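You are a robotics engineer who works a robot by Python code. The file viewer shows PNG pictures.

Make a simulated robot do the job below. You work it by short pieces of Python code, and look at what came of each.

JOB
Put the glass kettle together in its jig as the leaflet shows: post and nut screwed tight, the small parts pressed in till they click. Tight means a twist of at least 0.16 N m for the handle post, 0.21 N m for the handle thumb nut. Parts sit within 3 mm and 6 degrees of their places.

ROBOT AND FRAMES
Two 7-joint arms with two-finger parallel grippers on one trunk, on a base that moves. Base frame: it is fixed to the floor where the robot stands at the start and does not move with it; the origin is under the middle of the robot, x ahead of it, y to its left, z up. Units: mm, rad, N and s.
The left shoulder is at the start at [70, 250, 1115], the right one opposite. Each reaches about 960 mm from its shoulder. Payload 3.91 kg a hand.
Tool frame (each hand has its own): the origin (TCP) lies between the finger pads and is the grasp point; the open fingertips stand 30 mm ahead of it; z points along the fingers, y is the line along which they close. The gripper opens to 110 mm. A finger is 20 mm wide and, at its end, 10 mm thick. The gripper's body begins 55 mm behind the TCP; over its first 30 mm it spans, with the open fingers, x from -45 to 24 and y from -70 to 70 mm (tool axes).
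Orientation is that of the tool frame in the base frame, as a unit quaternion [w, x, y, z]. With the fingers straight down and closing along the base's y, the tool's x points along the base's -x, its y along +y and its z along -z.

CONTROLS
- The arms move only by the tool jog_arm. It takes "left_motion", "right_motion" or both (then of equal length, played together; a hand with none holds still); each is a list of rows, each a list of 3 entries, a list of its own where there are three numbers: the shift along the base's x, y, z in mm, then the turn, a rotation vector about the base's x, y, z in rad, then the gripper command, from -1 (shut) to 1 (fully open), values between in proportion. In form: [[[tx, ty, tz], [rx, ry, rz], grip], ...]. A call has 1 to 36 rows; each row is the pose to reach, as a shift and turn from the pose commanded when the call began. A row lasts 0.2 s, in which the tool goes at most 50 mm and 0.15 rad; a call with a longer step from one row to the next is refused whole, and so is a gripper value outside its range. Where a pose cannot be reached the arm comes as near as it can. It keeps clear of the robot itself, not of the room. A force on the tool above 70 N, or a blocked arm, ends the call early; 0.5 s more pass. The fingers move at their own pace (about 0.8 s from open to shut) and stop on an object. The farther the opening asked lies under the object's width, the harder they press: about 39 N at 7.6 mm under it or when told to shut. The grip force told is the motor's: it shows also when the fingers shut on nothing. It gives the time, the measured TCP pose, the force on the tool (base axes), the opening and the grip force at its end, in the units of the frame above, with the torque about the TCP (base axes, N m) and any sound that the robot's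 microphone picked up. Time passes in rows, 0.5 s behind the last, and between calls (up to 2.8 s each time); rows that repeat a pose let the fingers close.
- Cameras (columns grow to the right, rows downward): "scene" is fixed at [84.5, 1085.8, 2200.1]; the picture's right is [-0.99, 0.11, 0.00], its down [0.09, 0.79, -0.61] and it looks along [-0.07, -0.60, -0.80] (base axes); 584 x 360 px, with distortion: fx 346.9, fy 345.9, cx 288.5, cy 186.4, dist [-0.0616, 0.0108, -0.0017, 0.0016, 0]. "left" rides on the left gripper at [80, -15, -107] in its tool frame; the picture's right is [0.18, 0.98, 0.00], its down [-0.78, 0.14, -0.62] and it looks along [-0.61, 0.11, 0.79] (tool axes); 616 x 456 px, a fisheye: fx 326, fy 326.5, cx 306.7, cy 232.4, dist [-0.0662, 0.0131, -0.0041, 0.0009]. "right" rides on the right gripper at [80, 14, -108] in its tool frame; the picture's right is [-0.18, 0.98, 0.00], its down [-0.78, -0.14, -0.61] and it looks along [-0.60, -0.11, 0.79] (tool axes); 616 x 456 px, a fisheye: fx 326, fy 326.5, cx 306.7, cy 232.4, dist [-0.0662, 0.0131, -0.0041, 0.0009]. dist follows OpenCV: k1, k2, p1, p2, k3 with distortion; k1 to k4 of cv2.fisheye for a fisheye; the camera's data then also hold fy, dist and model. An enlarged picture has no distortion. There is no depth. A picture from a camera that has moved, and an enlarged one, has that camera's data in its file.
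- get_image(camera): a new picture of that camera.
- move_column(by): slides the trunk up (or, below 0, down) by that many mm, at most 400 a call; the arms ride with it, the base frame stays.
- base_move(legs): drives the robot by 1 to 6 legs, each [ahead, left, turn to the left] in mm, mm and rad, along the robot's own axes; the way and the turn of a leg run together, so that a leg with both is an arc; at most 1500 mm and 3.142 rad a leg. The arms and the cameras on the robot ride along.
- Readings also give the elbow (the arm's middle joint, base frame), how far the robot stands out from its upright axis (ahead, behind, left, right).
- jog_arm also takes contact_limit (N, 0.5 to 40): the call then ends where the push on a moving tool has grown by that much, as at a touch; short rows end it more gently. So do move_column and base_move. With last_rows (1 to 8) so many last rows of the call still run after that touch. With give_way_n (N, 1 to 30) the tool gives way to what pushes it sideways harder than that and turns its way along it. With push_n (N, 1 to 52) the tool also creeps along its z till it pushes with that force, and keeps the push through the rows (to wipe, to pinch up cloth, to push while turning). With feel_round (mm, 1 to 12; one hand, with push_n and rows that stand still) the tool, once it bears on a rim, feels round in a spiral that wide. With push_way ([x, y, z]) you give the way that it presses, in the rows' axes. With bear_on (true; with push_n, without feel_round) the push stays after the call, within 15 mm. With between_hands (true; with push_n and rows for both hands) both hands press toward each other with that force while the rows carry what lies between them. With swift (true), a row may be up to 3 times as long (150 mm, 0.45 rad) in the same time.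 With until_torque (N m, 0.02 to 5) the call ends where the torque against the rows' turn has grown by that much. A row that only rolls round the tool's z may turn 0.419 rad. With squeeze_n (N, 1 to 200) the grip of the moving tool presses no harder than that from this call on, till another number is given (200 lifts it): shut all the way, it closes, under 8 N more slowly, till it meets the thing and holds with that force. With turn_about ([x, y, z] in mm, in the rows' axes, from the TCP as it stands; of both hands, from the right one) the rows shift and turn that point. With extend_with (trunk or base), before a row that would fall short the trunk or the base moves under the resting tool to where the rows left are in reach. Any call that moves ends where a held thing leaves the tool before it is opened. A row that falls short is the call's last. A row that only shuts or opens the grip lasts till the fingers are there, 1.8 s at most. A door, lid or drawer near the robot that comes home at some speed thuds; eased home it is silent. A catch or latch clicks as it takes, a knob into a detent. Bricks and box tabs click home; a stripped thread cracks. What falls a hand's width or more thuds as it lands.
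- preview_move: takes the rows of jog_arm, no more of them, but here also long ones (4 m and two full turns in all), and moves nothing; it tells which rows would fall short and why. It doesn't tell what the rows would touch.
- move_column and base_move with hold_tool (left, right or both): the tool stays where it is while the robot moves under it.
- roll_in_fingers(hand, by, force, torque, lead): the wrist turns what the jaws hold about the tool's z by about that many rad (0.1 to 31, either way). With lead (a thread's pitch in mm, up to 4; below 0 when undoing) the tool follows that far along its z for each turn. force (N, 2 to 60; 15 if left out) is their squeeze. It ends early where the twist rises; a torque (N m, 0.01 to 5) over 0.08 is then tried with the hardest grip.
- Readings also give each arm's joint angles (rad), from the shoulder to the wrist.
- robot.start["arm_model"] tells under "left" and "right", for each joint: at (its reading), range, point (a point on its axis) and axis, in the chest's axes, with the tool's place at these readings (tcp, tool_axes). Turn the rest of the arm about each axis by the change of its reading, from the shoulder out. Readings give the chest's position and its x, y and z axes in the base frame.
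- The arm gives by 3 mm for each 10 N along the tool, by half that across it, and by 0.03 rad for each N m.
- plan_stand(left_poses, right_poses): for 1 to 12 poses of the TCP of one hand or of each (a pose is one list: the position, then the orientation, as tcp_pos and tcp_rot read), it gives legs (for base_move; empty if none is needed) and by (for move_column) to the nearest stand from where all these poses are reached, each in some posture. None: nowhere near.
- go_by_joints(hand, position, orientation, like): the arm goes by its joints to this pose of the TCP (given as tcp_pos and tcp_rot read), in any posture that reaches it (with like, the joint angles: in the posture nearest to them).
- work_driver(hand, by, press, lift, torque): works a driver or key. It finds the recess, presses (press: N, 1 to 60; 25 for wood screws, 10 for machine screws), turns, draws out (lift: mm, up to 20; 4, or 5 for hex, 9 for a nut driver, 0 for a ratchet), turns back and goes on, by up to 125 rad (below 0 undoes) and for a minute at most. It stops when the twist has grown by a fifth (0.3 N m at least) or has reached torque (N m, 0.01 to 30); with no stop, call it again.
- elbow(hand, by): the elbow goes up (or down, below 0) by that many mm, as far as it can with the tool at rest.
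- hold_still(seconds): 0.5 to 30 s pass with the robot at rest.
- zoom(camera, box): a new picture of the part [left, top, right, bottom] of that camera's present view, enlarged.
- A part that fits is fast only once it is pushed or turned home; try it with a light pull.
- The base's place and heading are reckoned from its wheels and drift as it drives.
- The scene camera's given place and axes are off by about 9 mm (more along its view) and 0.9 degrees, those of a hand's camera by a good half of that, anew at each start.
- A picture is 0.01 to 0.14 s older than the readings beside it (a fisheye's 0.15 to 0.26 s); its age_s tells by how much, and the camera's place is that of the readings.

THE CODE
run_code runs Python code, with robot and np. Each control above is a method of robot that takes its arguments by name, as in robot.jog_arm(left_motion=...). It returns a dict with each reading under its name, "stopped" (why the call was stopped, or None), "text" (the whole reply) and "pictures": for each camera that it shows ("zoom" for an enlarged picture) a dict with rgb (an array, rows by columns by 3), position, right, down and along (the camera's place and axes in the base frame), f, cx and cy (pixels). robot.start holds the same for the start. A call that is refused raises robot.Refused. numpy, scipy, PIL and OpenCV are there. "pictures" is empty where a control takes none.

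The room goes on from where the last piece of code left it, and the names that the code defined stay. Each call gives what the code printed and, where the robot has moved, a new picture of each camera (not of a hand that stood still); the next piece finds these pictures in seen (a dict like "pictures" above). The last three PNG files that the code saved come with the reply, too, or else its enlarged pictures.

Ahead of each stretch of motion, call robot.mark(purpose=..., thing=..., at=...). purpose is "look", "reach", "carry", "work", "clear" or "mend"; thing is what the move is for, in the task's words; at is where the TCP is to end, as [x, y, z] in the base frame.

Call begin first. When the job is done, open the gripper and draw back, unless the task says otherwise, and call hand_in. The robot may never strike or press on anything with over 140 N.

Request:
begin()

```text
The code runs in /workdir/runs/start0.
t: 0.0
left_tcp_pos: [571.3, 83.3, 1089.0]
left_tcp_rot: [-0.002, 0.0, 1.0, 0.0]
left_contact_force: [-0.3, -0.1, 0.5]
left_moment: [-0.01, -0.03, -0.02]
left_grip_width: 110.2
left_grip_force: 0.1
left_joint angles: [1.614, 0.436, -1.192, 1.662, -1.494, 1.962, -1.895]
left_elbow: [443.3, 403.9, 1138.0]
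right_tcp_pos: [449.3, -365.1, 1089.2]
right_tcp_rot: [0.0, -0.001, 1.0, 0.0]
right_contact_force: [-0.6, -1.1, -0.3]
right_moment: [0.03, 0.02, -0.01]
right_grip_width: 110.0
right_grip_force: 0.1
right_joint angles: [1.524, 1.204, -1.026, 2.082, -1.328, 2.011, -2.215]
right_elbow: [226.8, -616.6, 1118.5]
trunk travel left (down, up): [-550.0, 390.0]
robot x, y, heading: [-1.4, -2.6, -0.004]
stands out: [622.0, 290.0, 481.0, 700.0]
chest position: [3.8, -1.3, 1114.3]
chest axes: [[1.0, 0.0, -0.0037], [0.0, 1.0, 0.0011], [0.0037, -0.0011, 1.0]]
at 0 s; pictures: scene, right, left
```

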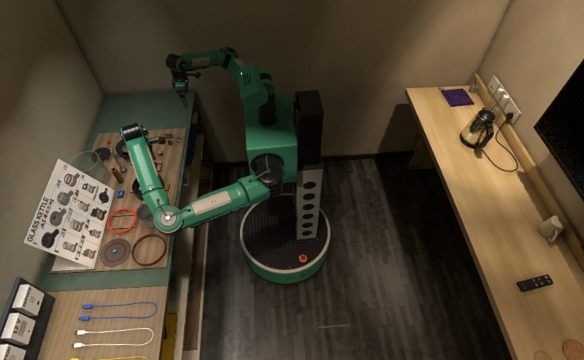

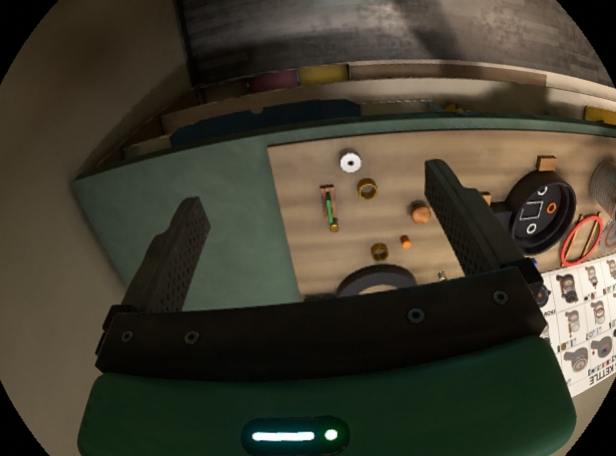

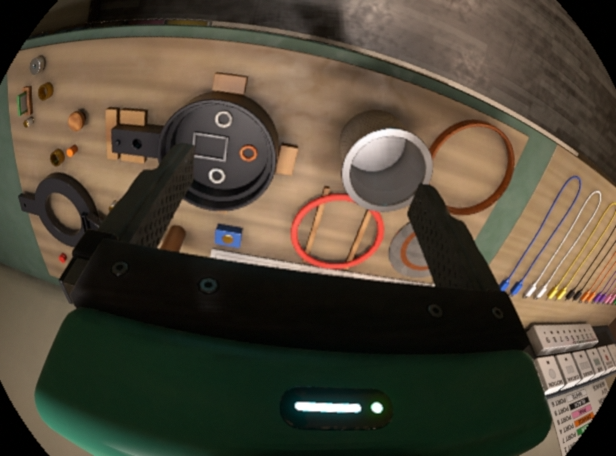

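```python
import numpy as np
from PIL import Image
print(robot.start.keys())
for k,v in robot.start['pictures'].items():
    print(k,{a:b for a,b in v.items() if a!='rgb'})
print(robot.start['arm_model'])
r=robot.zoom(camera='scene',box=[20,150,125,280])
print(r['text'])
print({a:b for a,b in r['pictures']['zoom'].items() if a!='rgb'}, r['pictures']['zoom']['rgb'].shape)
r=robot.zoom(camera='scene',box=[70,120,200,280])
```

```text
dict_keys(['stopped', 'text', 't', 'left_tcp_pos', 'left_tcp_rot', 'left_contact_force', 'left_moment', 'left_grip_width', 'left_grip_force', 'left_joint angles', 'left_elbow', 'right_tcp_pos', 'right_tcp_rot', 'right_contact_force', 'right_moment', 'right_grip_width', 'right_grip_force', 'right_joint angles', 'right_elbow', 'trunk travel left (down, up)', 'robot x, y, heading', 'stands out', 'chest position', 'chest axes', 'pictures', 'arm_model'])
scene {'position': array([  84.5, 1085.8, 2200.1]), 'right': array([-0.9939,  0.1105,  0.    ]), 'down': array([ 0.0879,  0.7903, -0.6064]), 'along': array([-0.067 , -0.6027, -0.7951]), 'f': 346.9, 'cx': 288.5, 'cy': 186.4, 'fy': 345.9, 'dist': array([-0.0616,  0.0108, -0.0017,  0.0016,  0.    ]), 'model': 'radial', 'age_s': 0.097}
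right {'position': array([ 368.1, -349.9, 1193.9]), 'right': array([0.1782, 0.9839, 0.0016]), 'down': array([ 0.7751, -0.1413,  0.6158]), 'along': array([ 0.6061, -0.1086, -0.7879]), 'f': 326.0, 'cx': 306.7, 'cy': 232.4, 'fy': 326.5, 'dist': array([-0.0662,  0.0131, -0.0041,  0.0009]), 'model': 'fisheye', 'age_s': 0.193}
left {'position': array([ 491.3,   70.2, 1196.4]), 'right': array([-0.1795,  0.9838,  0.0012]), 'down': array([0.7756, 0.1408, 0.6154]), 'along': array([ 0.6051,  0.1115, -0.7882]), 'f': 326.0, 'cx': 306.7, 'cy': 232.4, 'fy': 326.5, 'dist': array([-0.0662,  0.0131, -0.0041,  0.0009]), 'model': 'fisheye', 'age_s': 0.205}
{'left': {'at': [1.61426, 0.43651, -1.19189, 1.66086, -1.49365, 1.9614, -1.89473], 'range': [[-1.15192, 2.96706], [-0.40143, 2.56563], [-2.56563, 2.56563], [0.03491, 2.51327], [-2.86234, 2.86234], [-2.00713, 2.00713], [-3.00197, 3.00197]], 'point': [[65.8, 175.6, 0.4], [65.8, 251.2, 0.3], [174.5, 301.9, 5.4], [435.4, 403.5, 25.0], [488.7, 306.6, 71.9], [562.2, 86.2, 168.4], [562.5, 86.2, 113.4]], 'axis': [[0.0, -1.0, 0.0011], [-0.0471, 0.0011, 0.9989], [-0.9053, -0.4228, -0.0422], [0.2, -0.3363, -0.9203], [-0.292, 0.8761, -0.3836], [0.9479, 0.3185, 0.0059], [-0.0066, 0.001, 1.0]], 'slides': [False, False, False, False, False, False, False], 'tcp': [563.4, 86.0, -21.6], 'tool_axes': [[-1.0, -0.0001, -0.0066], [-0.0001, 1.0, -0.001], [0.0066, -0.001, -1.0]]}, 'right': {'at': [1.5242, 1.20498, -1.0266, 2.08165, -1.32767, 2.01027, -2.215], 'range': [[-1.15192, 2.96706], [-0.40143, 2.56563], [-2.56563, 2.56563], [0.03491, 2.51327], [-2.86234, 2.86234], [-2.00713, 2.00713], [-3.00197, 3.00197]], 'point': [[65.8, -173.2, 0.8], [65.8, -248.8, 0.8], [108.7, -360.9, -0.9], [225.2, -616.2, 4.8], [303.5, -543.8, 59.9], [439.6, -361.6, 167.6], [440.0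, -361.7, 112.6]], 'axis': [[0.0, -1.0, 0.0011], [-0.0428, -0.0011, -0.9991], [0.3574, -0.9338, -0.0143], [-0.4463, -0.1843, 0.8757], [0.541, 0.724, 0.428], [-0.7993, 0.6008, -0.0061], [0.0066, -0.0013, -1.0]], 'slides': [False, False, False, False, False, False, False], 'tcp': [440.9, -361.9, -22.4], 'tool_axes': [[-1.0, 0.0003, -0.0066], [0.0003, 1.0, -0.0013], [0.0066, -0.0013, -1.0]]}}
2.64 times; it has an f, cx and cy of its own
{'position': array([  84.5, 1085.8, 2200.1]), 'right': array([-0.9939,  0.1105,  0.    ]), 'down': array([ 0.0879,  0.7903, -0.6064]), 'along': array([-0.067 , -0.6027, -0.7951]), 'f': 915.8, 'cx': 852.7, 'cy': 99.0, 'age_s': 0.097} (359, 584, 3)
at 0 s; pictures: 002_zoom.png, 003_zoom.png
```

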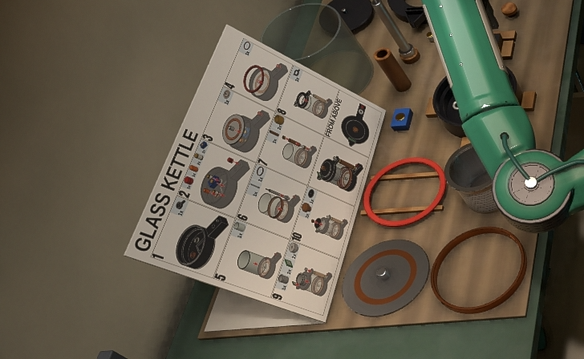

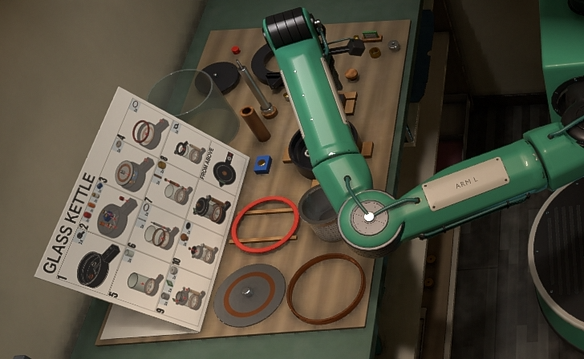

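```python
import cv2, os
print(os.getcwd())
Z=[]
for box in ([35,150,132,210],[25,185,122,245],[15,218,112,278]):
    r=robot.zoom(camera='scene',box=box)
    Z.append(r['pictures']['zoom']); print(r['text'])
```

```text
/workdir/runs/start0
5.61 times; it has an f, cx and cy of its own
5.54 times; it has an f, cx and cy of its own
5.48 times; it has an f, cx and cy of its own
at 0 s; pictures: 004_zoom.png, 005_zoom.png, 006_zoom.png
```

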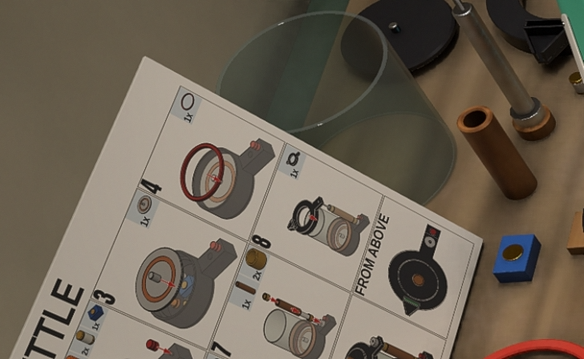

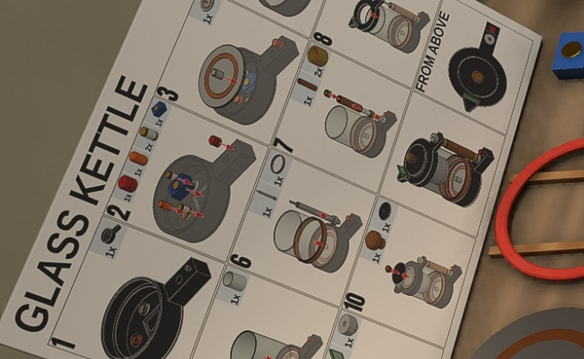

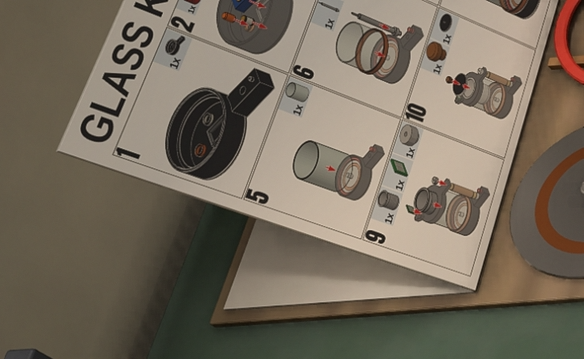

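```python
def cam_R(c): return np.stack([c['right'],c['down'],c['along']],1)
def ray(c,uv):
    uv=np.atleast_2d(np.array(uv,float))
    K=np.array([[c['f'],0,c['cx']],[0,c.get('fy',c['f']),c['cy']],[0,0,1.]])
    m=c.get('model')
    if m=='fisheye':
        xd=(uv[:,0]-c['cx'])/c['f']; yd=(uv[:,1]-c['cy'])/c['fy']
        td=np.hypot(xd,yd); t=td.copy(); k=c['dist']
        for i in range(20):
            f=t*(1+k[0]*t**2+k[1]*t**4+k[2]*t**6+k[3]*t**8)-td
            df=1+3*k[0]*t**2+5*k[1]*t**4+7*k[2]*t**6+9*k[3]*t**8
            t=t-f/df
        s=np.sin(t)/np.maximum(td,1e-9)
        d=np.stack([xd*s,yd*s,np.cos(t)],1)
    elif m=='radial':
        p=cv2.undistortPoints(uv.reshape(-1,1,2),K,np.array(c['dist'],float)).reshape(-1,2)
        d=np.c_[p,np.ones(len(p))]
    else:
        d=np.c_[(uv[:,0]-c['cx'])/c['f'],(uv[:,1]-c['cy'])/c.get('fy',c['f']),np.ones(len(uv))]
    d=d@cam_R(c).T
    return d/np.linalg.norm(d,axis=1,keepdims=True)
def proj(c,P):
    P=np.atleast_2d(np.array(P,float))
    q=(P-c['position'])@cam_R(c)
    m=c.get('model'); fy=c.get('fy',c['f'])
    if m=='fisheye':
        r=np.hypot(q[:,0],q[:,1]); t=np.arctan2(r,q[:,2]); k=c['dist']
        td=t*(1+k[0]*t**2+k[1]*t**4+k[2]*t**6+k[3]*t**8)
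        x=q[:,0]*td/np.maximum(r,1e-9); y=q[:,1]*td/np.maximum(r,1e-9)
    elif m=='radial':
        x=q[:,0]/q[:,2]; y=q[:,1]/q[:,2]; k=c['dist']; r2=x*x+y*y
        g=1+k[0]*r2+k[1]*r2*r2+k[4]*r2**3
        x,y=x*g+2*k[2]*x*y+k[3]*(r2+2*x*x), y*g+k[2]*(r2+2*y*y)+2*k[3]*x*y
    else:
        x=q[:,0]/q[:,2]; y=q[:,1]/q[:,2]
    return np.stack([c['f']*x+c['cx'],fy*y+c['cy']],1)
def onz(c,uv,z):
    d=ray(c,uv); t=(z-c['position'][2])/d[:,2]
    return c['position']+d*t[:,None]
def tri(obs):
    A=np.zeros((3,3));b=np.zeros(3);L=[]
    for c,uv in obs:
        d=ray(c,uv)[0]; M=np.eye(3)-np.outer(d,d); A+=M; b+=M@c['position']; L.append((M,c['position']))
    P=np.linalg.solve(A,b)
    return P,[round(float(np.linalg.norm(M@(P-p))),2) for M,p in L]
def save(name,a): Image.fromarray(a).save(name)
# leaflet corners
cTL=ray(Z[2],[57,151])[0]; cBL=ray(Z[2],[476,291])[0]; cTR=ray(Z[0],[143,56])[0]; cBR=ray(Z[0],[484,241])[0]
cs=proj(Z[1],Z[1]['position']+np.array([cTL,cTR,cBR,cBL])*1000)
W,H=1800,1272
Hm=cv2.getPerspectiveTransform(np.float32([[0,0],[W,0],[W,H],[0,H]]),np.float32(cs))
def leaflet(Zs):
    gx,gy=np.meshgrid(np.arange(W),np.arange(H))
    p=cv2.perspectiveTransform(np.stack([gx,gy],-1).reshape(-1,1,2).astype(np.float32),Hm).reshape(-1,2)
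    P=Z[1]['position']+ray(Z[1],p)*1000
    acc=np.zeros((H,W,3));w=np.zeros((H,W,1))
    for z in Zs:
        uv=proj(z,P).reshape(H,W,2).astype(np.float32)
        im=cv2.remap(z['rgb'],uv[...,0],uv[...,1],cv2.INTER_CUBIC)
        h_,w_=z['rgb'].shape[:2]
        m=((uv[...,0]>1)&(uv[...,0]<w_-2)&(uv[...,1]>1)&(uv[...,1]<h_-2))[...,None]
        acc+=im*m;w+=m
    return acc/np.maximum(w,1)
for box in ([35,152,125,208],[30,170,120,226],[25,190,115,246],[20,205,110,261],[15,218,105,274]):
    r=robot.zoom(camera='scene',box=box); Z.append(r['pictures']['zoom']); print(r['text'])
LF=np.clip(leaflet(Z)*1.5,0,255).astype(np.uint8)
save('leaf.png',LF)
```

```text
6.03 times; it has an f, cx and cy of its own
6.00 times; it has an f, cx and cy of its own
5.96 times; it has an f, cx and cy of its own
5.92 times; it has an f, cx and cy of its own
5.89 times; it has an f, cx and cy of its own
at 0 s; pictures: leaf.png
```

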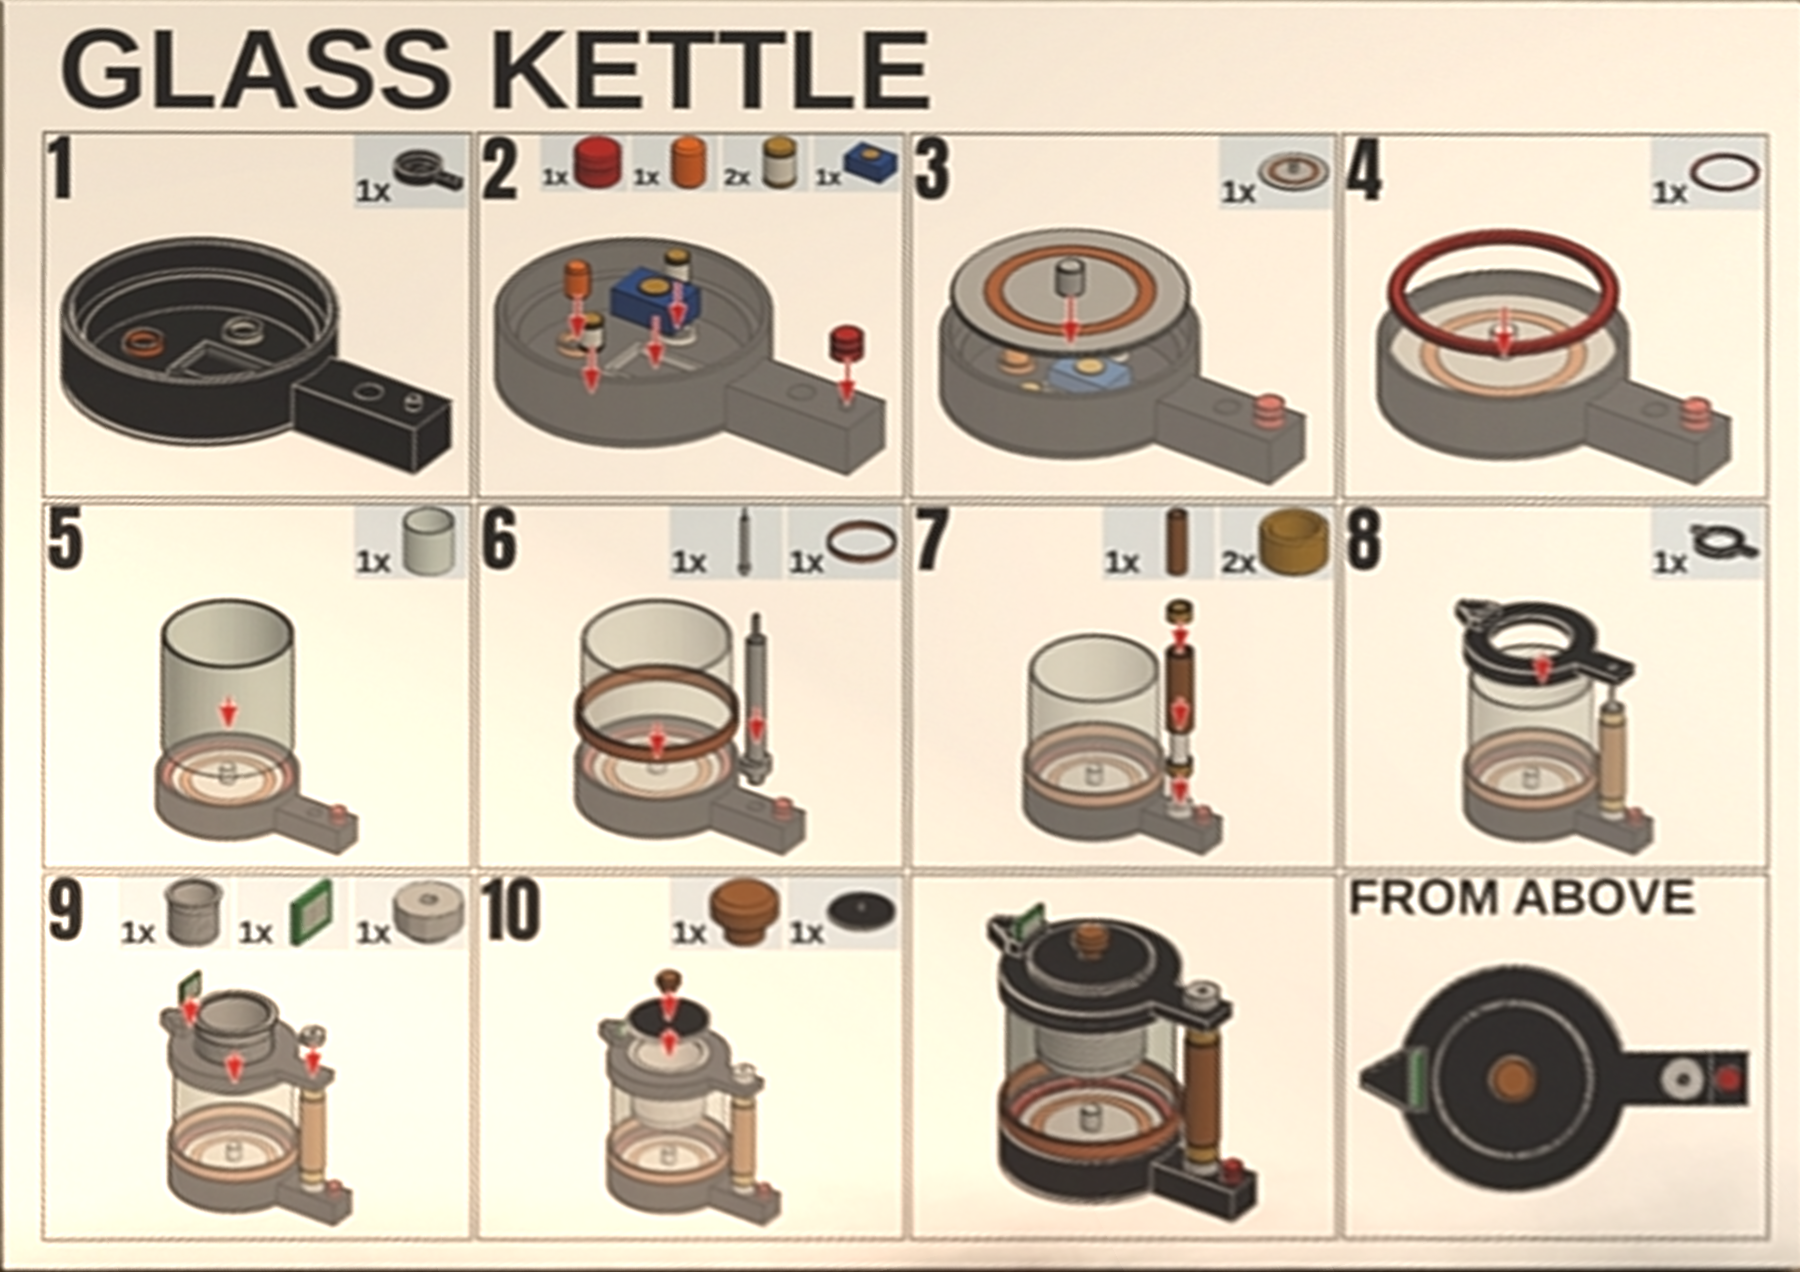

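```python
S={}
for i,box in enumerate(([80,120,177,180],[115,120,212,180],[70,160,167,220])):
    r=robot.zoom(camera='scene',box=box); S[i]=r['pictures']['zoom']
    save(f's{i}.png',cv2.resize(np.clip(S[i]['rgb']*1.5,0,255).astype(np.uint8),None,fx=2,fy=2,interpolation=cv2.INTER_CUBIC))
```

```text
at 0 s; pictures: s0.png, s1.png, s2.png
```

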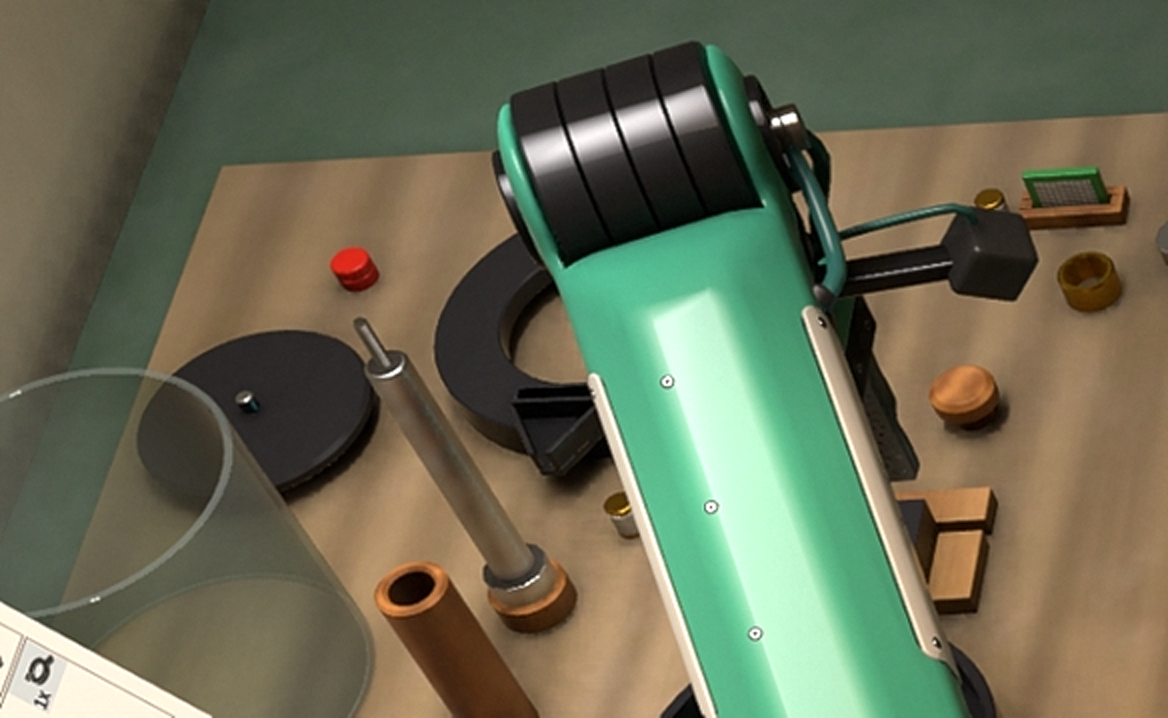

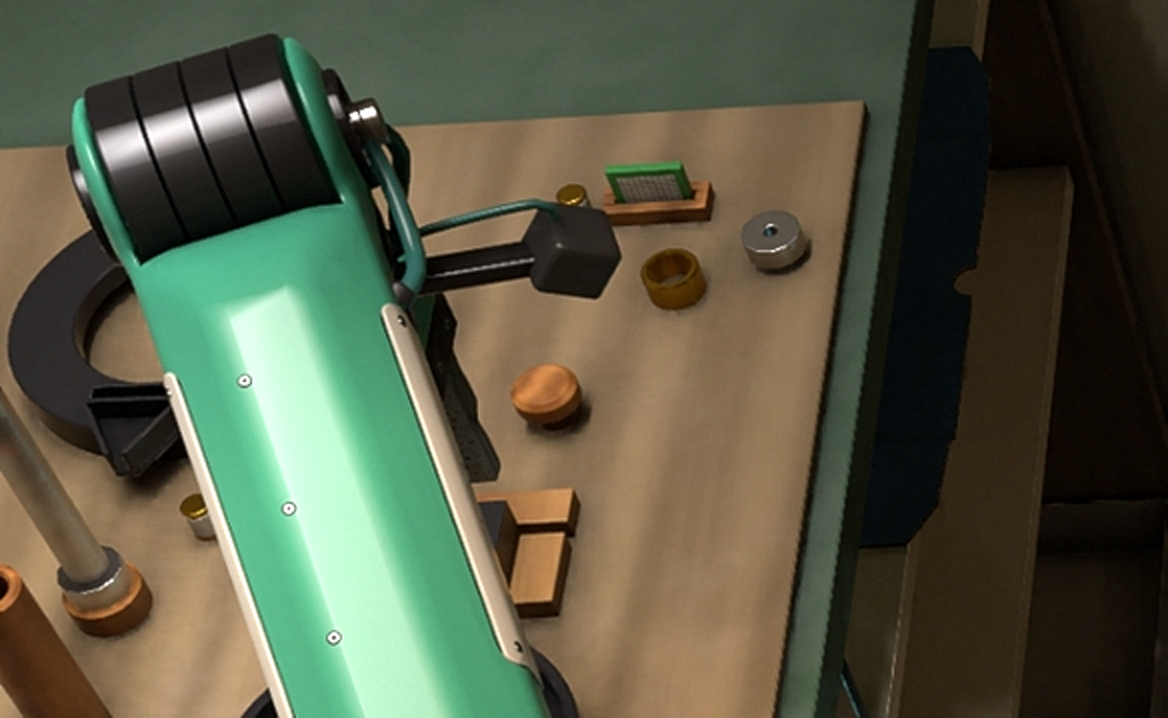

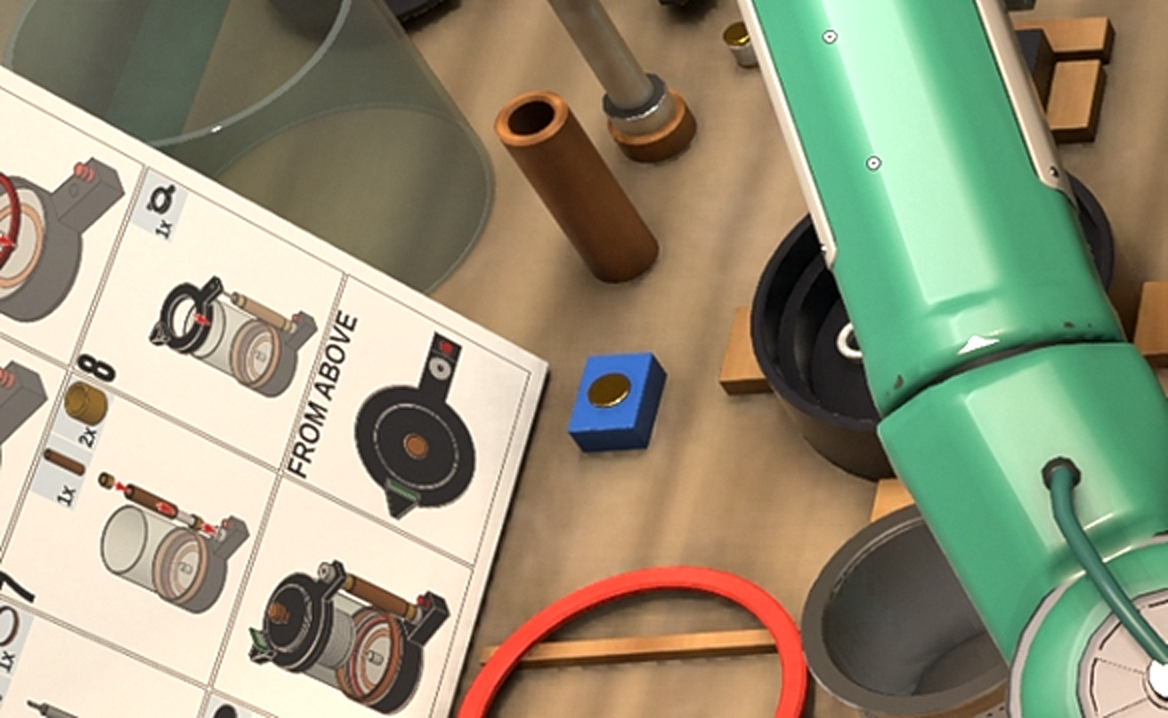

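```python
def zm(cam,box,name=None,k=2,g=1.0):
    r=robot.zoom(camera=cam,box=[int(round(b)) for b in box]); z=r['pictures']['zoom']
    if name: save(name+'.png',cv2.resize(np.clip(z['rgb']*g,0,255).astype(np.uint8),None,fx=k,fy=k,interpolation=cv2.INTER_CUBIC))
    return z
L0={}
L0[0]=zm('left',[100,60,310,220],'l0')
L0[1]=zm('left',[0,40,160,280],'l1')
L0[2]=zm('left',[280,90,530,280],'l2')
```

```text
at 0 s; pictures: l0.png, l1.png, l2.png
```

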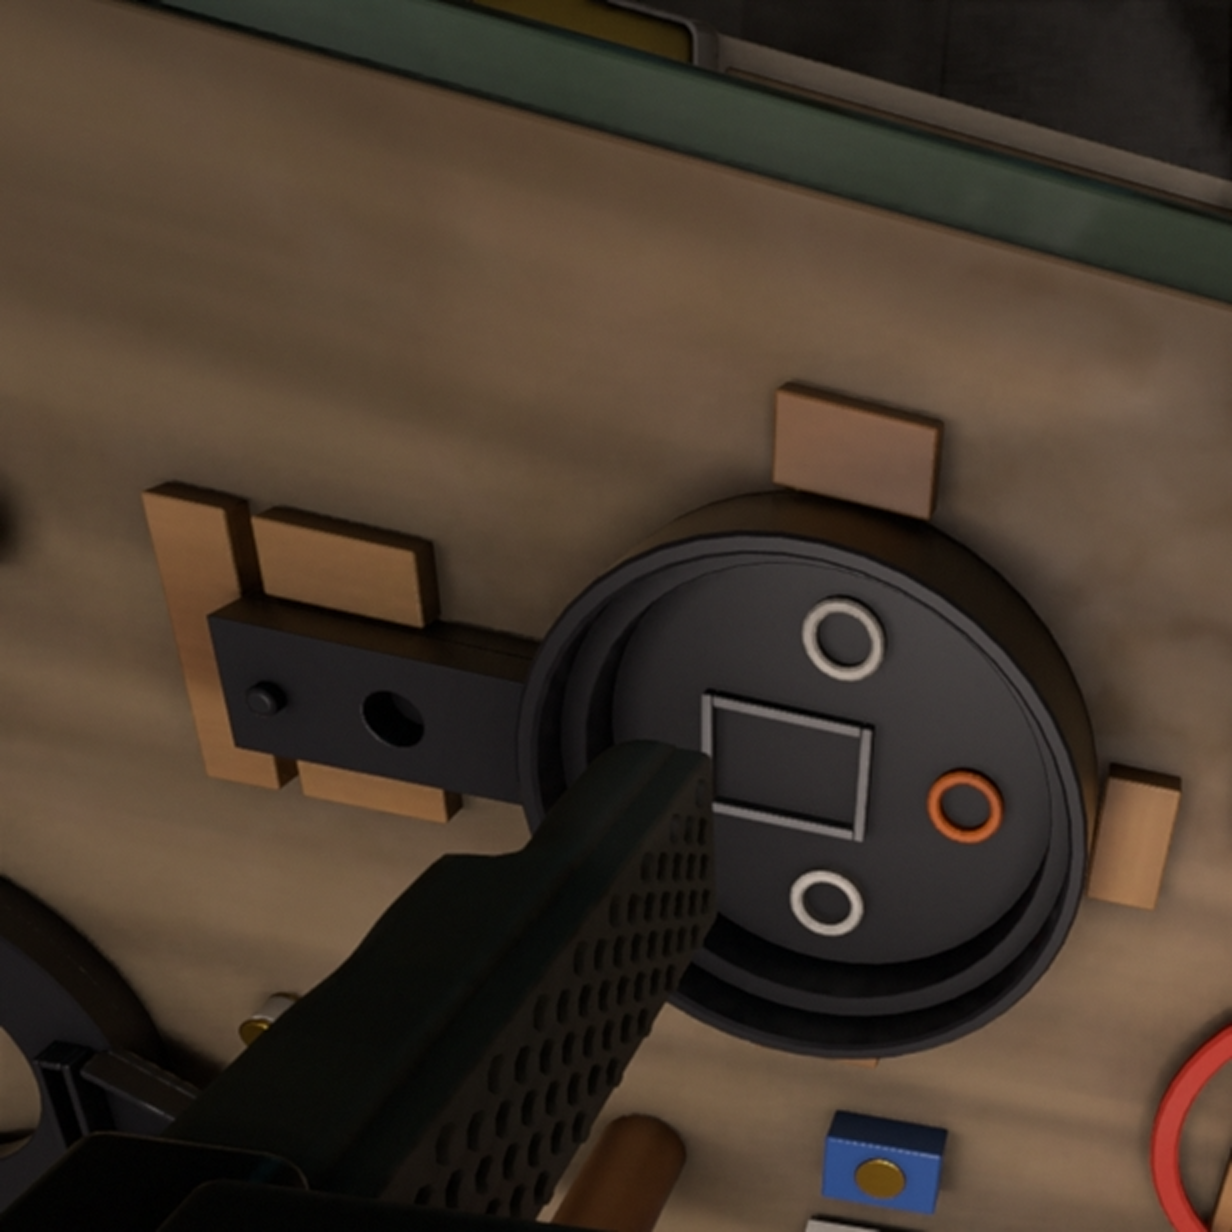

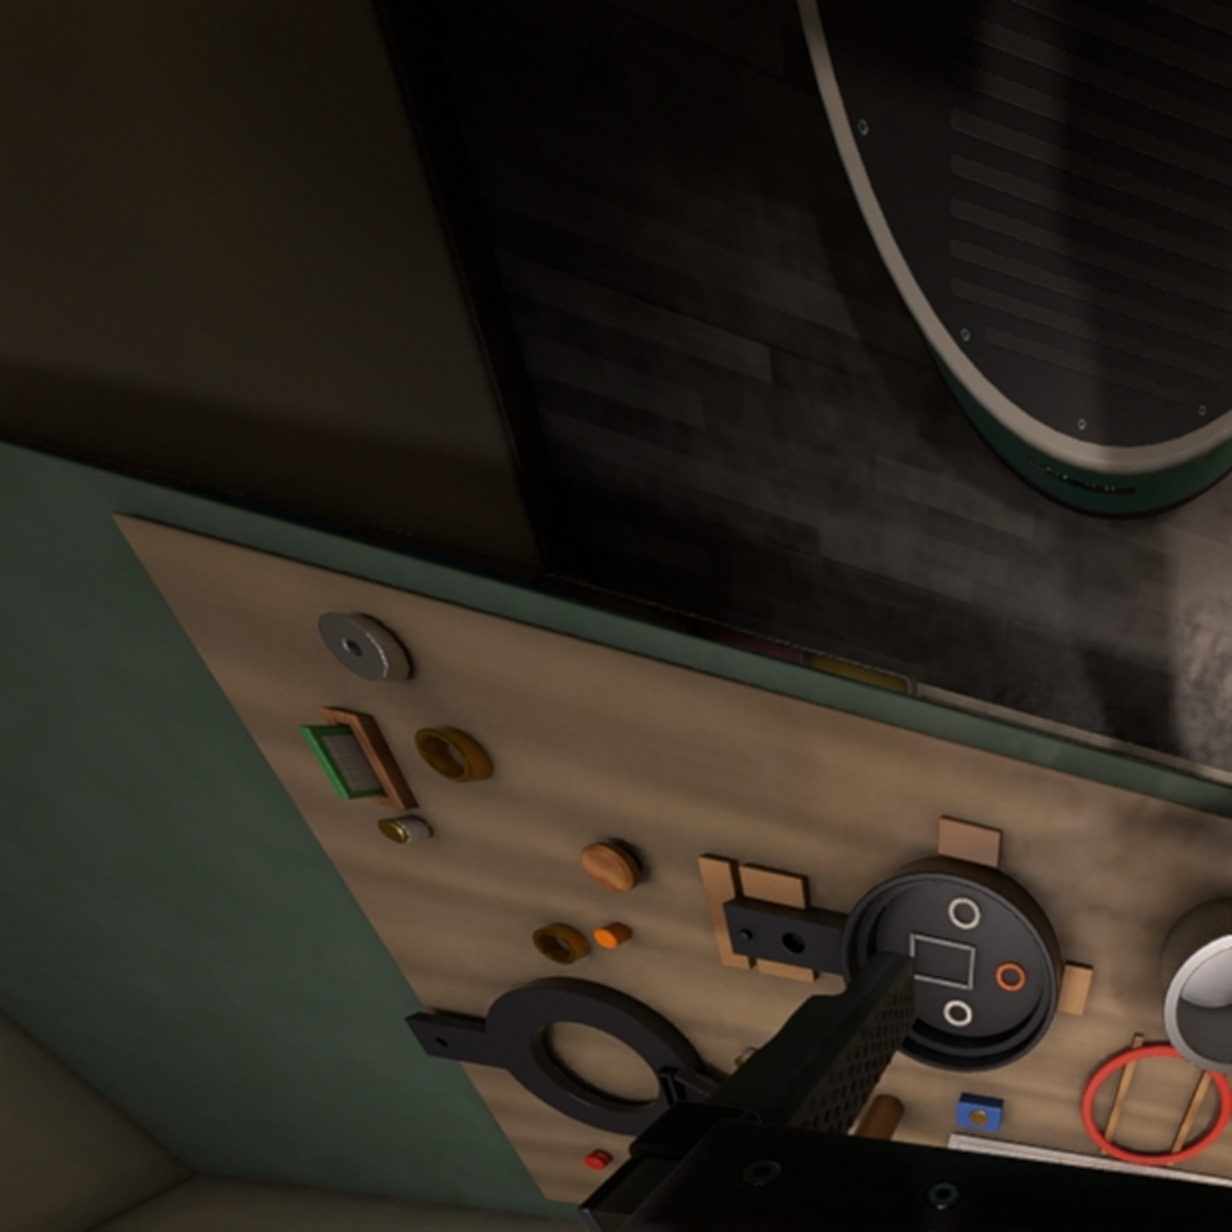

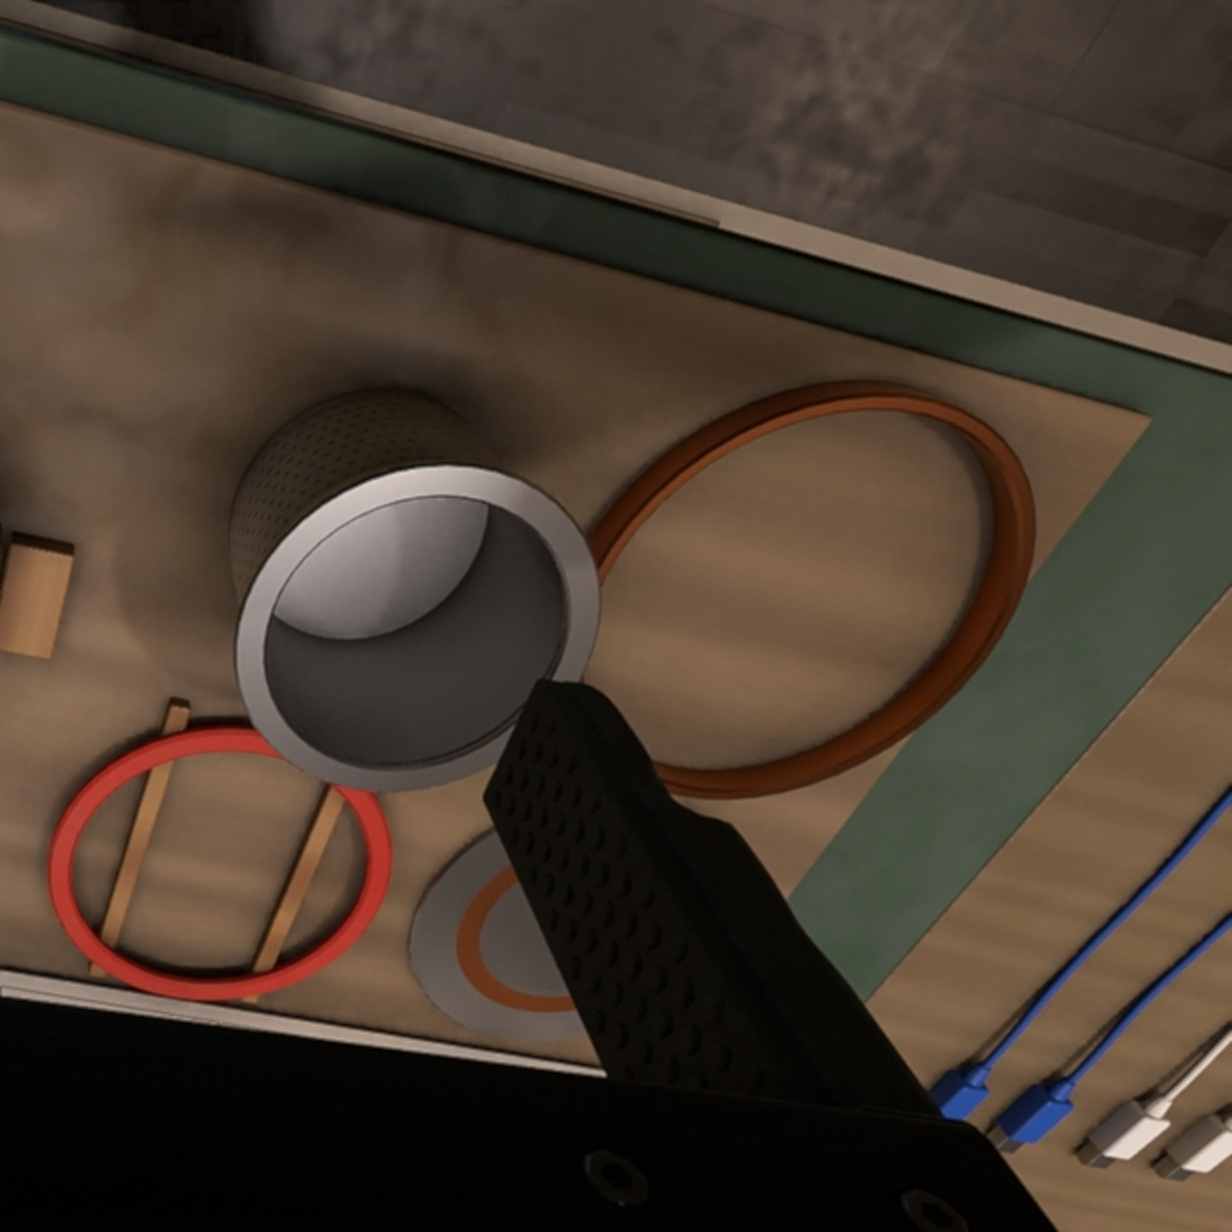

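```python
R0={}
R0[0]=zm('right',[300,140,440,245],'r0')
R0[1]=zm('right',[330,205,470,310],'r1')
R0[2]=zm('right',[460,140,616,290],'r2')
```

```text
at 0 s; pictures: r0.png, r1.png, r2.png
```

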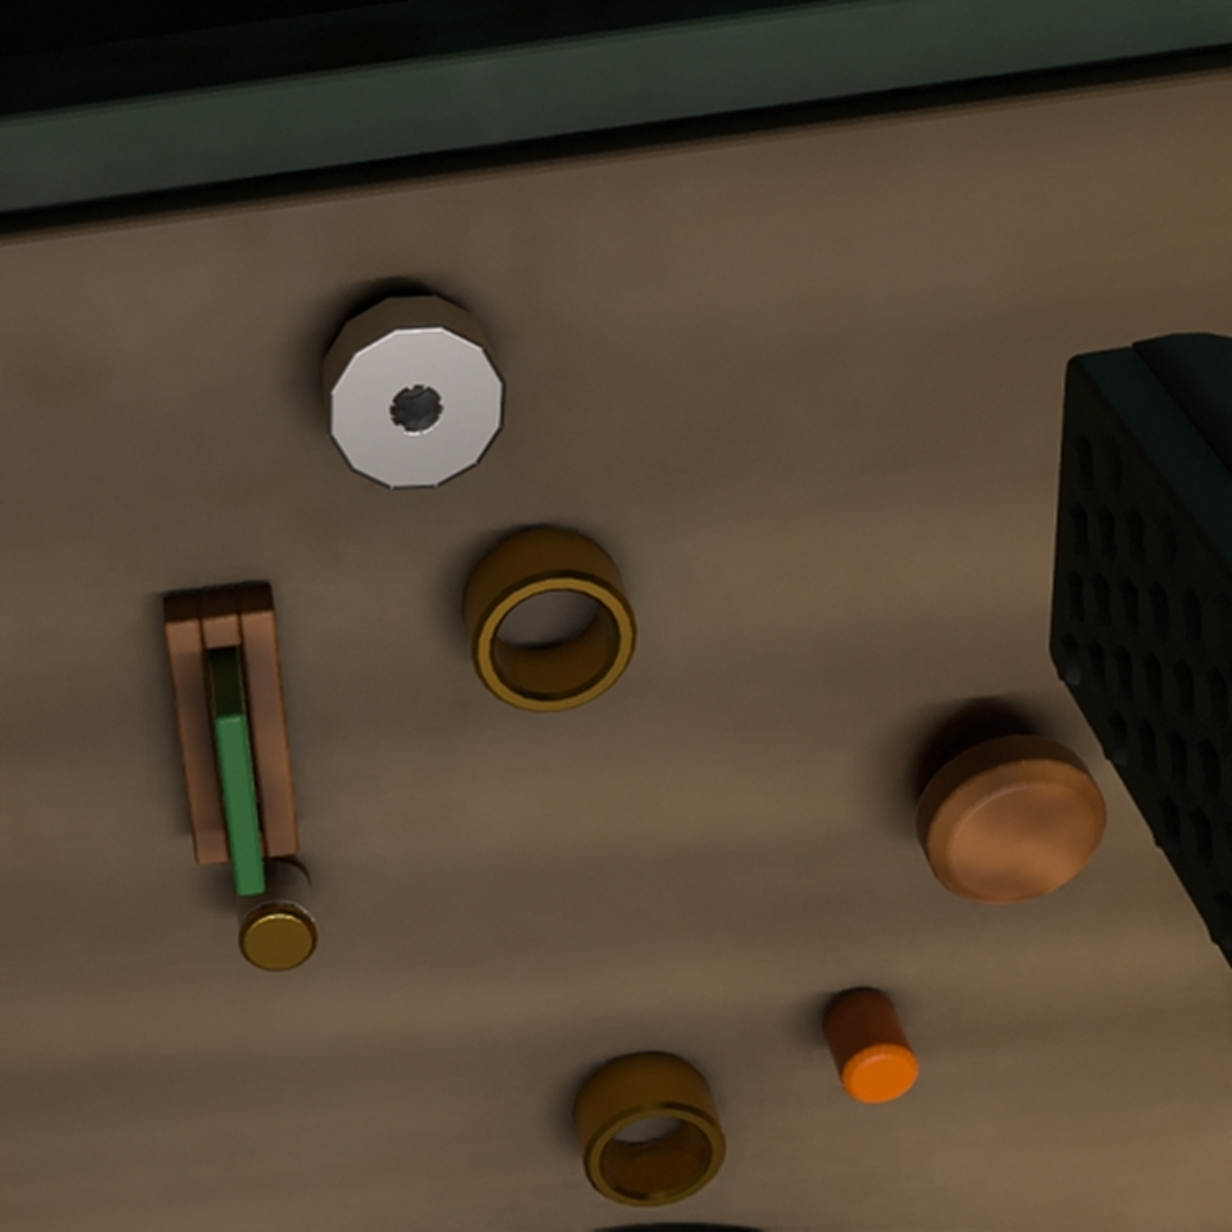

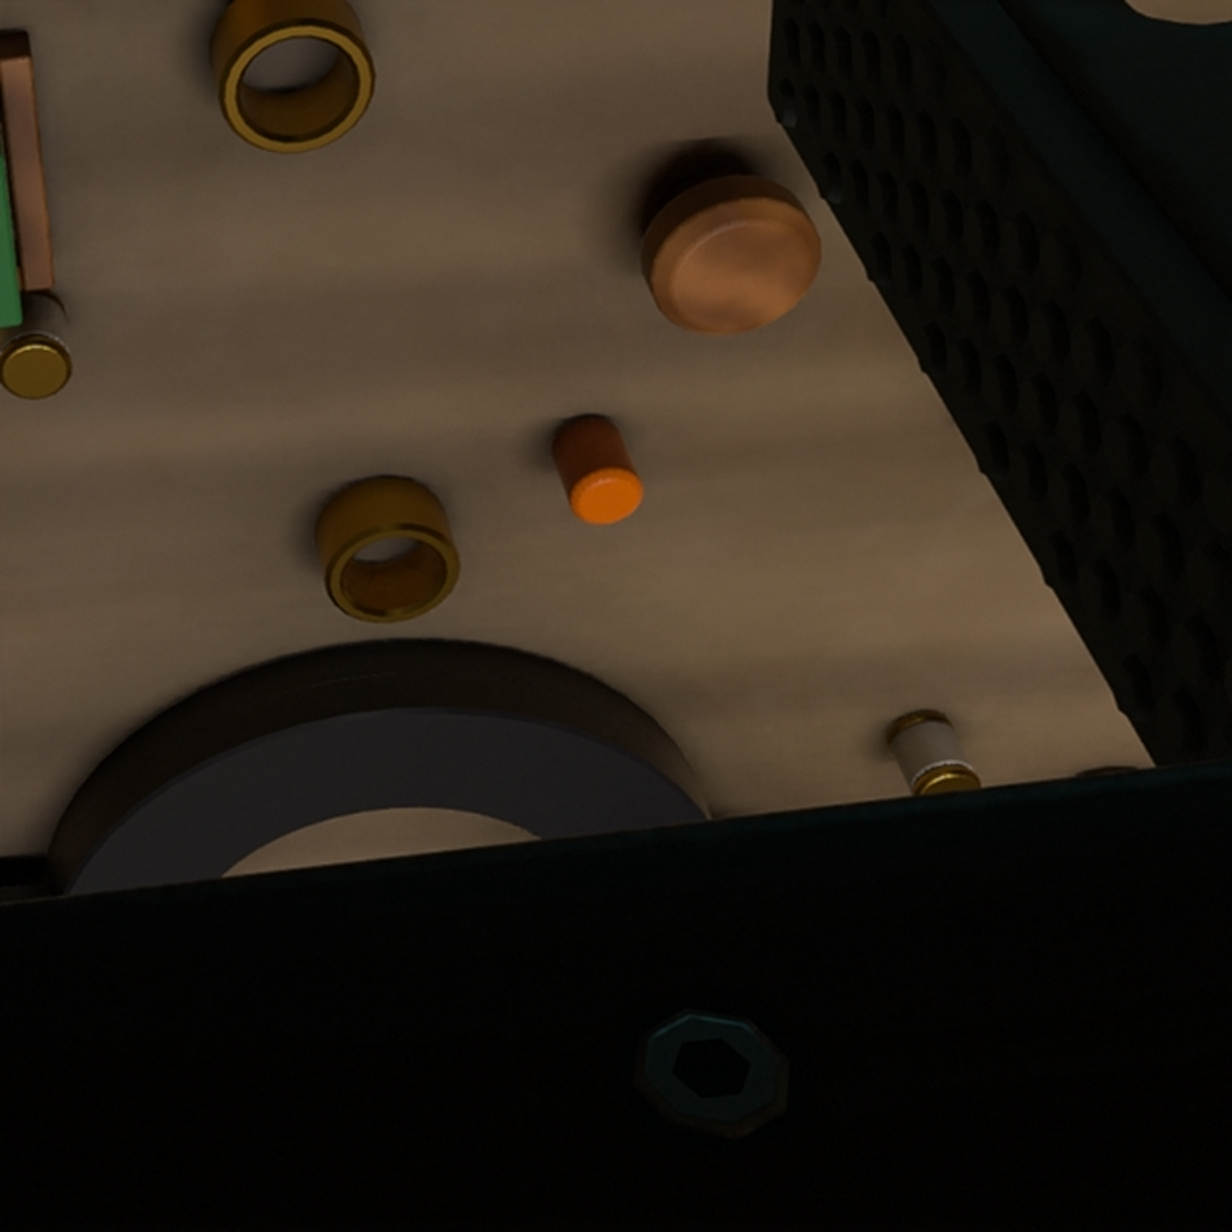

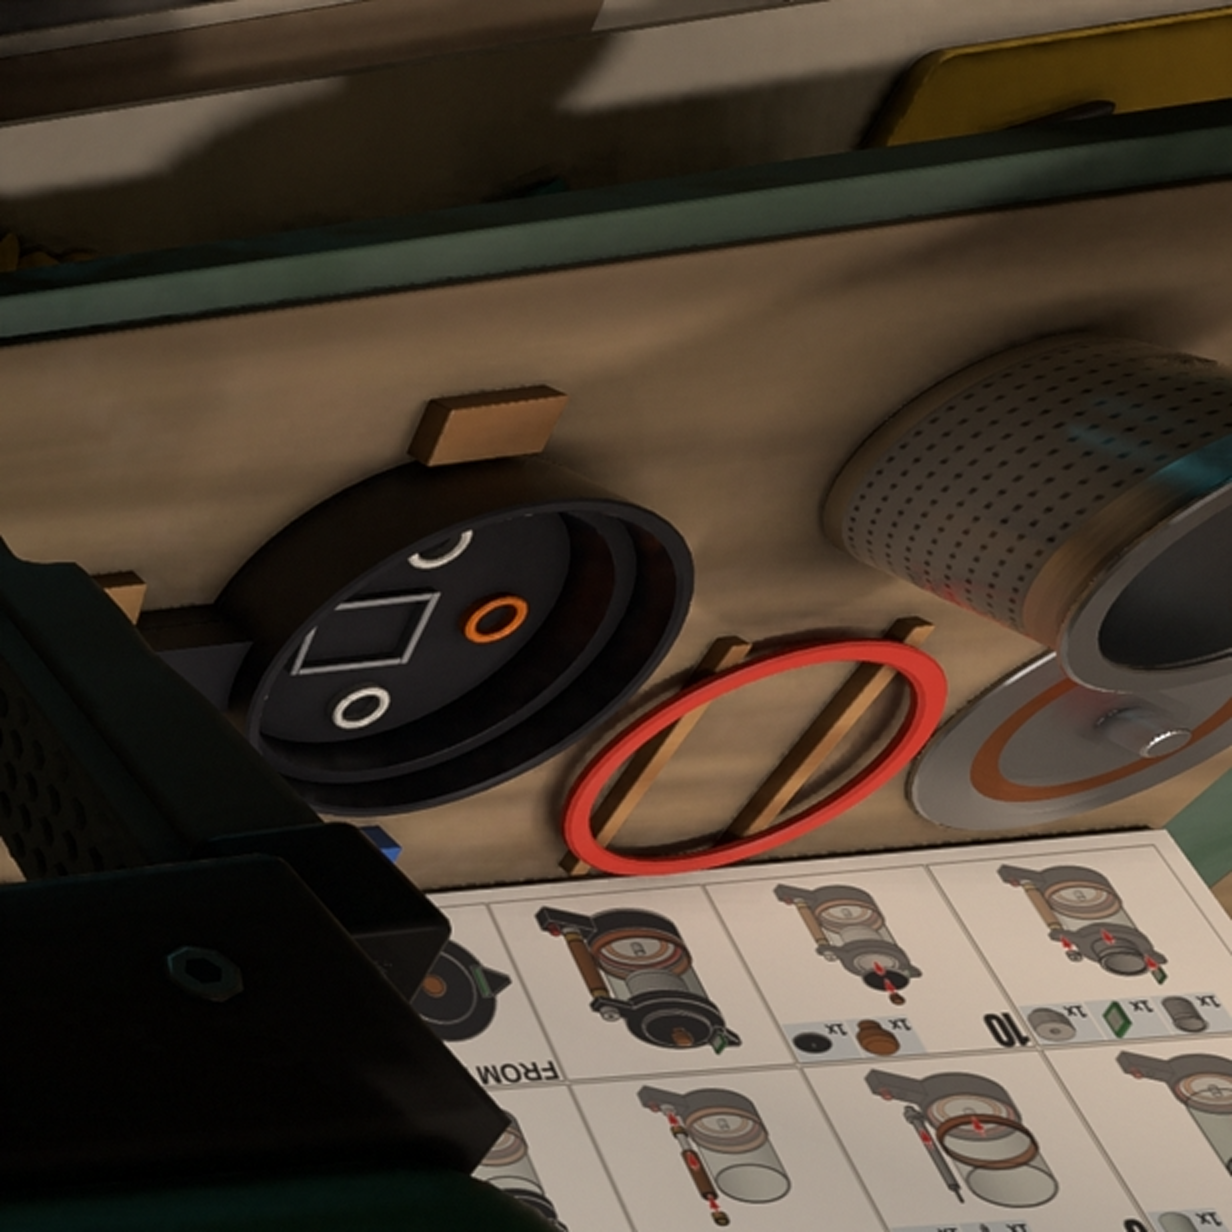

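```python
def h(u,v,k=2): return [(u+.5)/k-.5,(v+.5)/k-.5]
print({a:b for a,b in L0[0].items() if a!='rgb'})
F={
'nut':[(R0[0],h(416,408)),(L0[1],h(352,646)),(S[1],h(770,231))],
'knob':[(R0[0],h(1018,828)),(L0[1],h(606,868)),(S[1],h(546,388))],
'fuseA':[(R0[0],h(278,940)),(L0[1],h(393,830)),(S[1],h(571,195))],
'lamp':[(R0[0],h(879,1073)),(L0[1],h(607,937))],
'ferA':[(R0[0],h(554,642)),(L0[1],h(443,752)),(S[1],h(671,270))],
'ferB':[(R0[0],h(654,1155)),(L0[1],h(555,943))],
'cap':[(L0[1],h(597,1160)),(S[0],h(352,262))],
'sockO':[(L0[0],h(964,806)),(R0[2],h(497,619))],
'sockW2':[(L0[0],h(826,903)),(R0[2],h(361,708))],
'bc1':[(L0[1],h(113,514)),(S[1],h(864,101))],
'thermo':[(L0[0],h(881,1178)),(S[2],h(609,390))],
'fuseB':[(L0[0],h(256,1030)),(S[0],h(620,505)),(R0[1],h(946,787))],
'pk1':[(L0[0],h(868,731)),(R0[2],h(437,596))],
'pk2':[(L0[0],h(860,837)),(R0[2],h(407,661))],
'jig1':[(L0[0],h(939,425)),(R0[2],h(567,393))],
}
for k,o in F.items():
    P,e=tri(o); print(k,P.round(1),e)
```

```text
{'position': array([ 491.3,   70.2, 1196.4]), 'right': array([-0.1795,  0.9838,  0.0012]), 'down': array([0.7756, 0.1408, 0.6154]), 'along': array([ 0.6051,  0.1115, -0.7882]), 'f': 677.9, 'cx': 607.9, 'cy': 573.9, 'age_s': 0.205}
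nut [ 539.7 -327.   844.1] [3.59, 10.25, 8.89]
knob [ 631.5 -236.8  846.5] [2.76, 8.58, 6.88]
fuseA [ 632.9 -359.5  846.1] [2.56, 10.05, 8.68]
lamp [ 687.1 -256.1  836.1] [4.93, 4.93]
ferA [ 583.6 -309.   842.5] [3.99, 10.16, 7.97]
ferB [ 699.9 -296.5  834.9] [5.69, 5.69]
cap [ 946.  -381.6  818.4] [7.53, 7.53]
sockO [666.9  27.5 830.1] [3.56, 3.56]
sockW2 [705.9 -11.5 829.8] [3.78, 3.78]
bc1 [ 511.4 -467.   794. ] [9.63, 9.63]
thermo [796.8  10.5 845.8] [3.2, 3.2]
fuseB [ 776.8 -187.7  843.3] [7.08, 4.86, 2.43]
pk1 [ 6.503e+02 -5.000e-01  8.298e+02] [4.16, 4.16]
pk2 [681.9  -1.7 830.7] [3.81, 3.81]
jig1 [570.   14.7 828.3] [3.59, 3.59]
at 0 s; pictures: none, as the robot has not moved
```

```python
import time
t0=time.time()
z=zm('left',[170,100,270,200]); print(time.time()-t0, z['f'],z['cx'],z['cy'],z['rgb'].shape)
t0=time.time()
z=zm('left',[20,50,120,150]); print(time.time()-t0, z['f'],z['cx'],z['cy'],z['rgb'].shape)
t0=time.time()
z=zm('scene',[100,220,197,280]); print(time.time()-t0, z['f'],z['cx'],z['cy'],z['rgb'].shape)
save('a.png',cv2.resize(np.clip(z['rgb']*1.5,0,255).astype(np.uint8),None,fx=2,fy=2,interpolation=cv2.INTER_CUBIC))
z=zm('scene',[150,35,247,115]);
save('b.png',cv2.resize(np.clip(z['rgb']*2.0,0,255).astype(np.uint8),None,fx=2,fy=2,interpolation=cv2.INTER_CUBIC))
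print([m for m in dir(robot) if not m.startswith('_')])
```

```text
1.7428739070892334 1645.3 802.5 778.3 (616, 616, 3)
1.1853868961334229 586.5 1017.2 719.5 (616, 616, 3)
0.6257011890411377 1992.6 1112.4 -195.4 (359, 584, 3)
['Refused', 'start']
at 0 s; pictures: a.png, b.png
```

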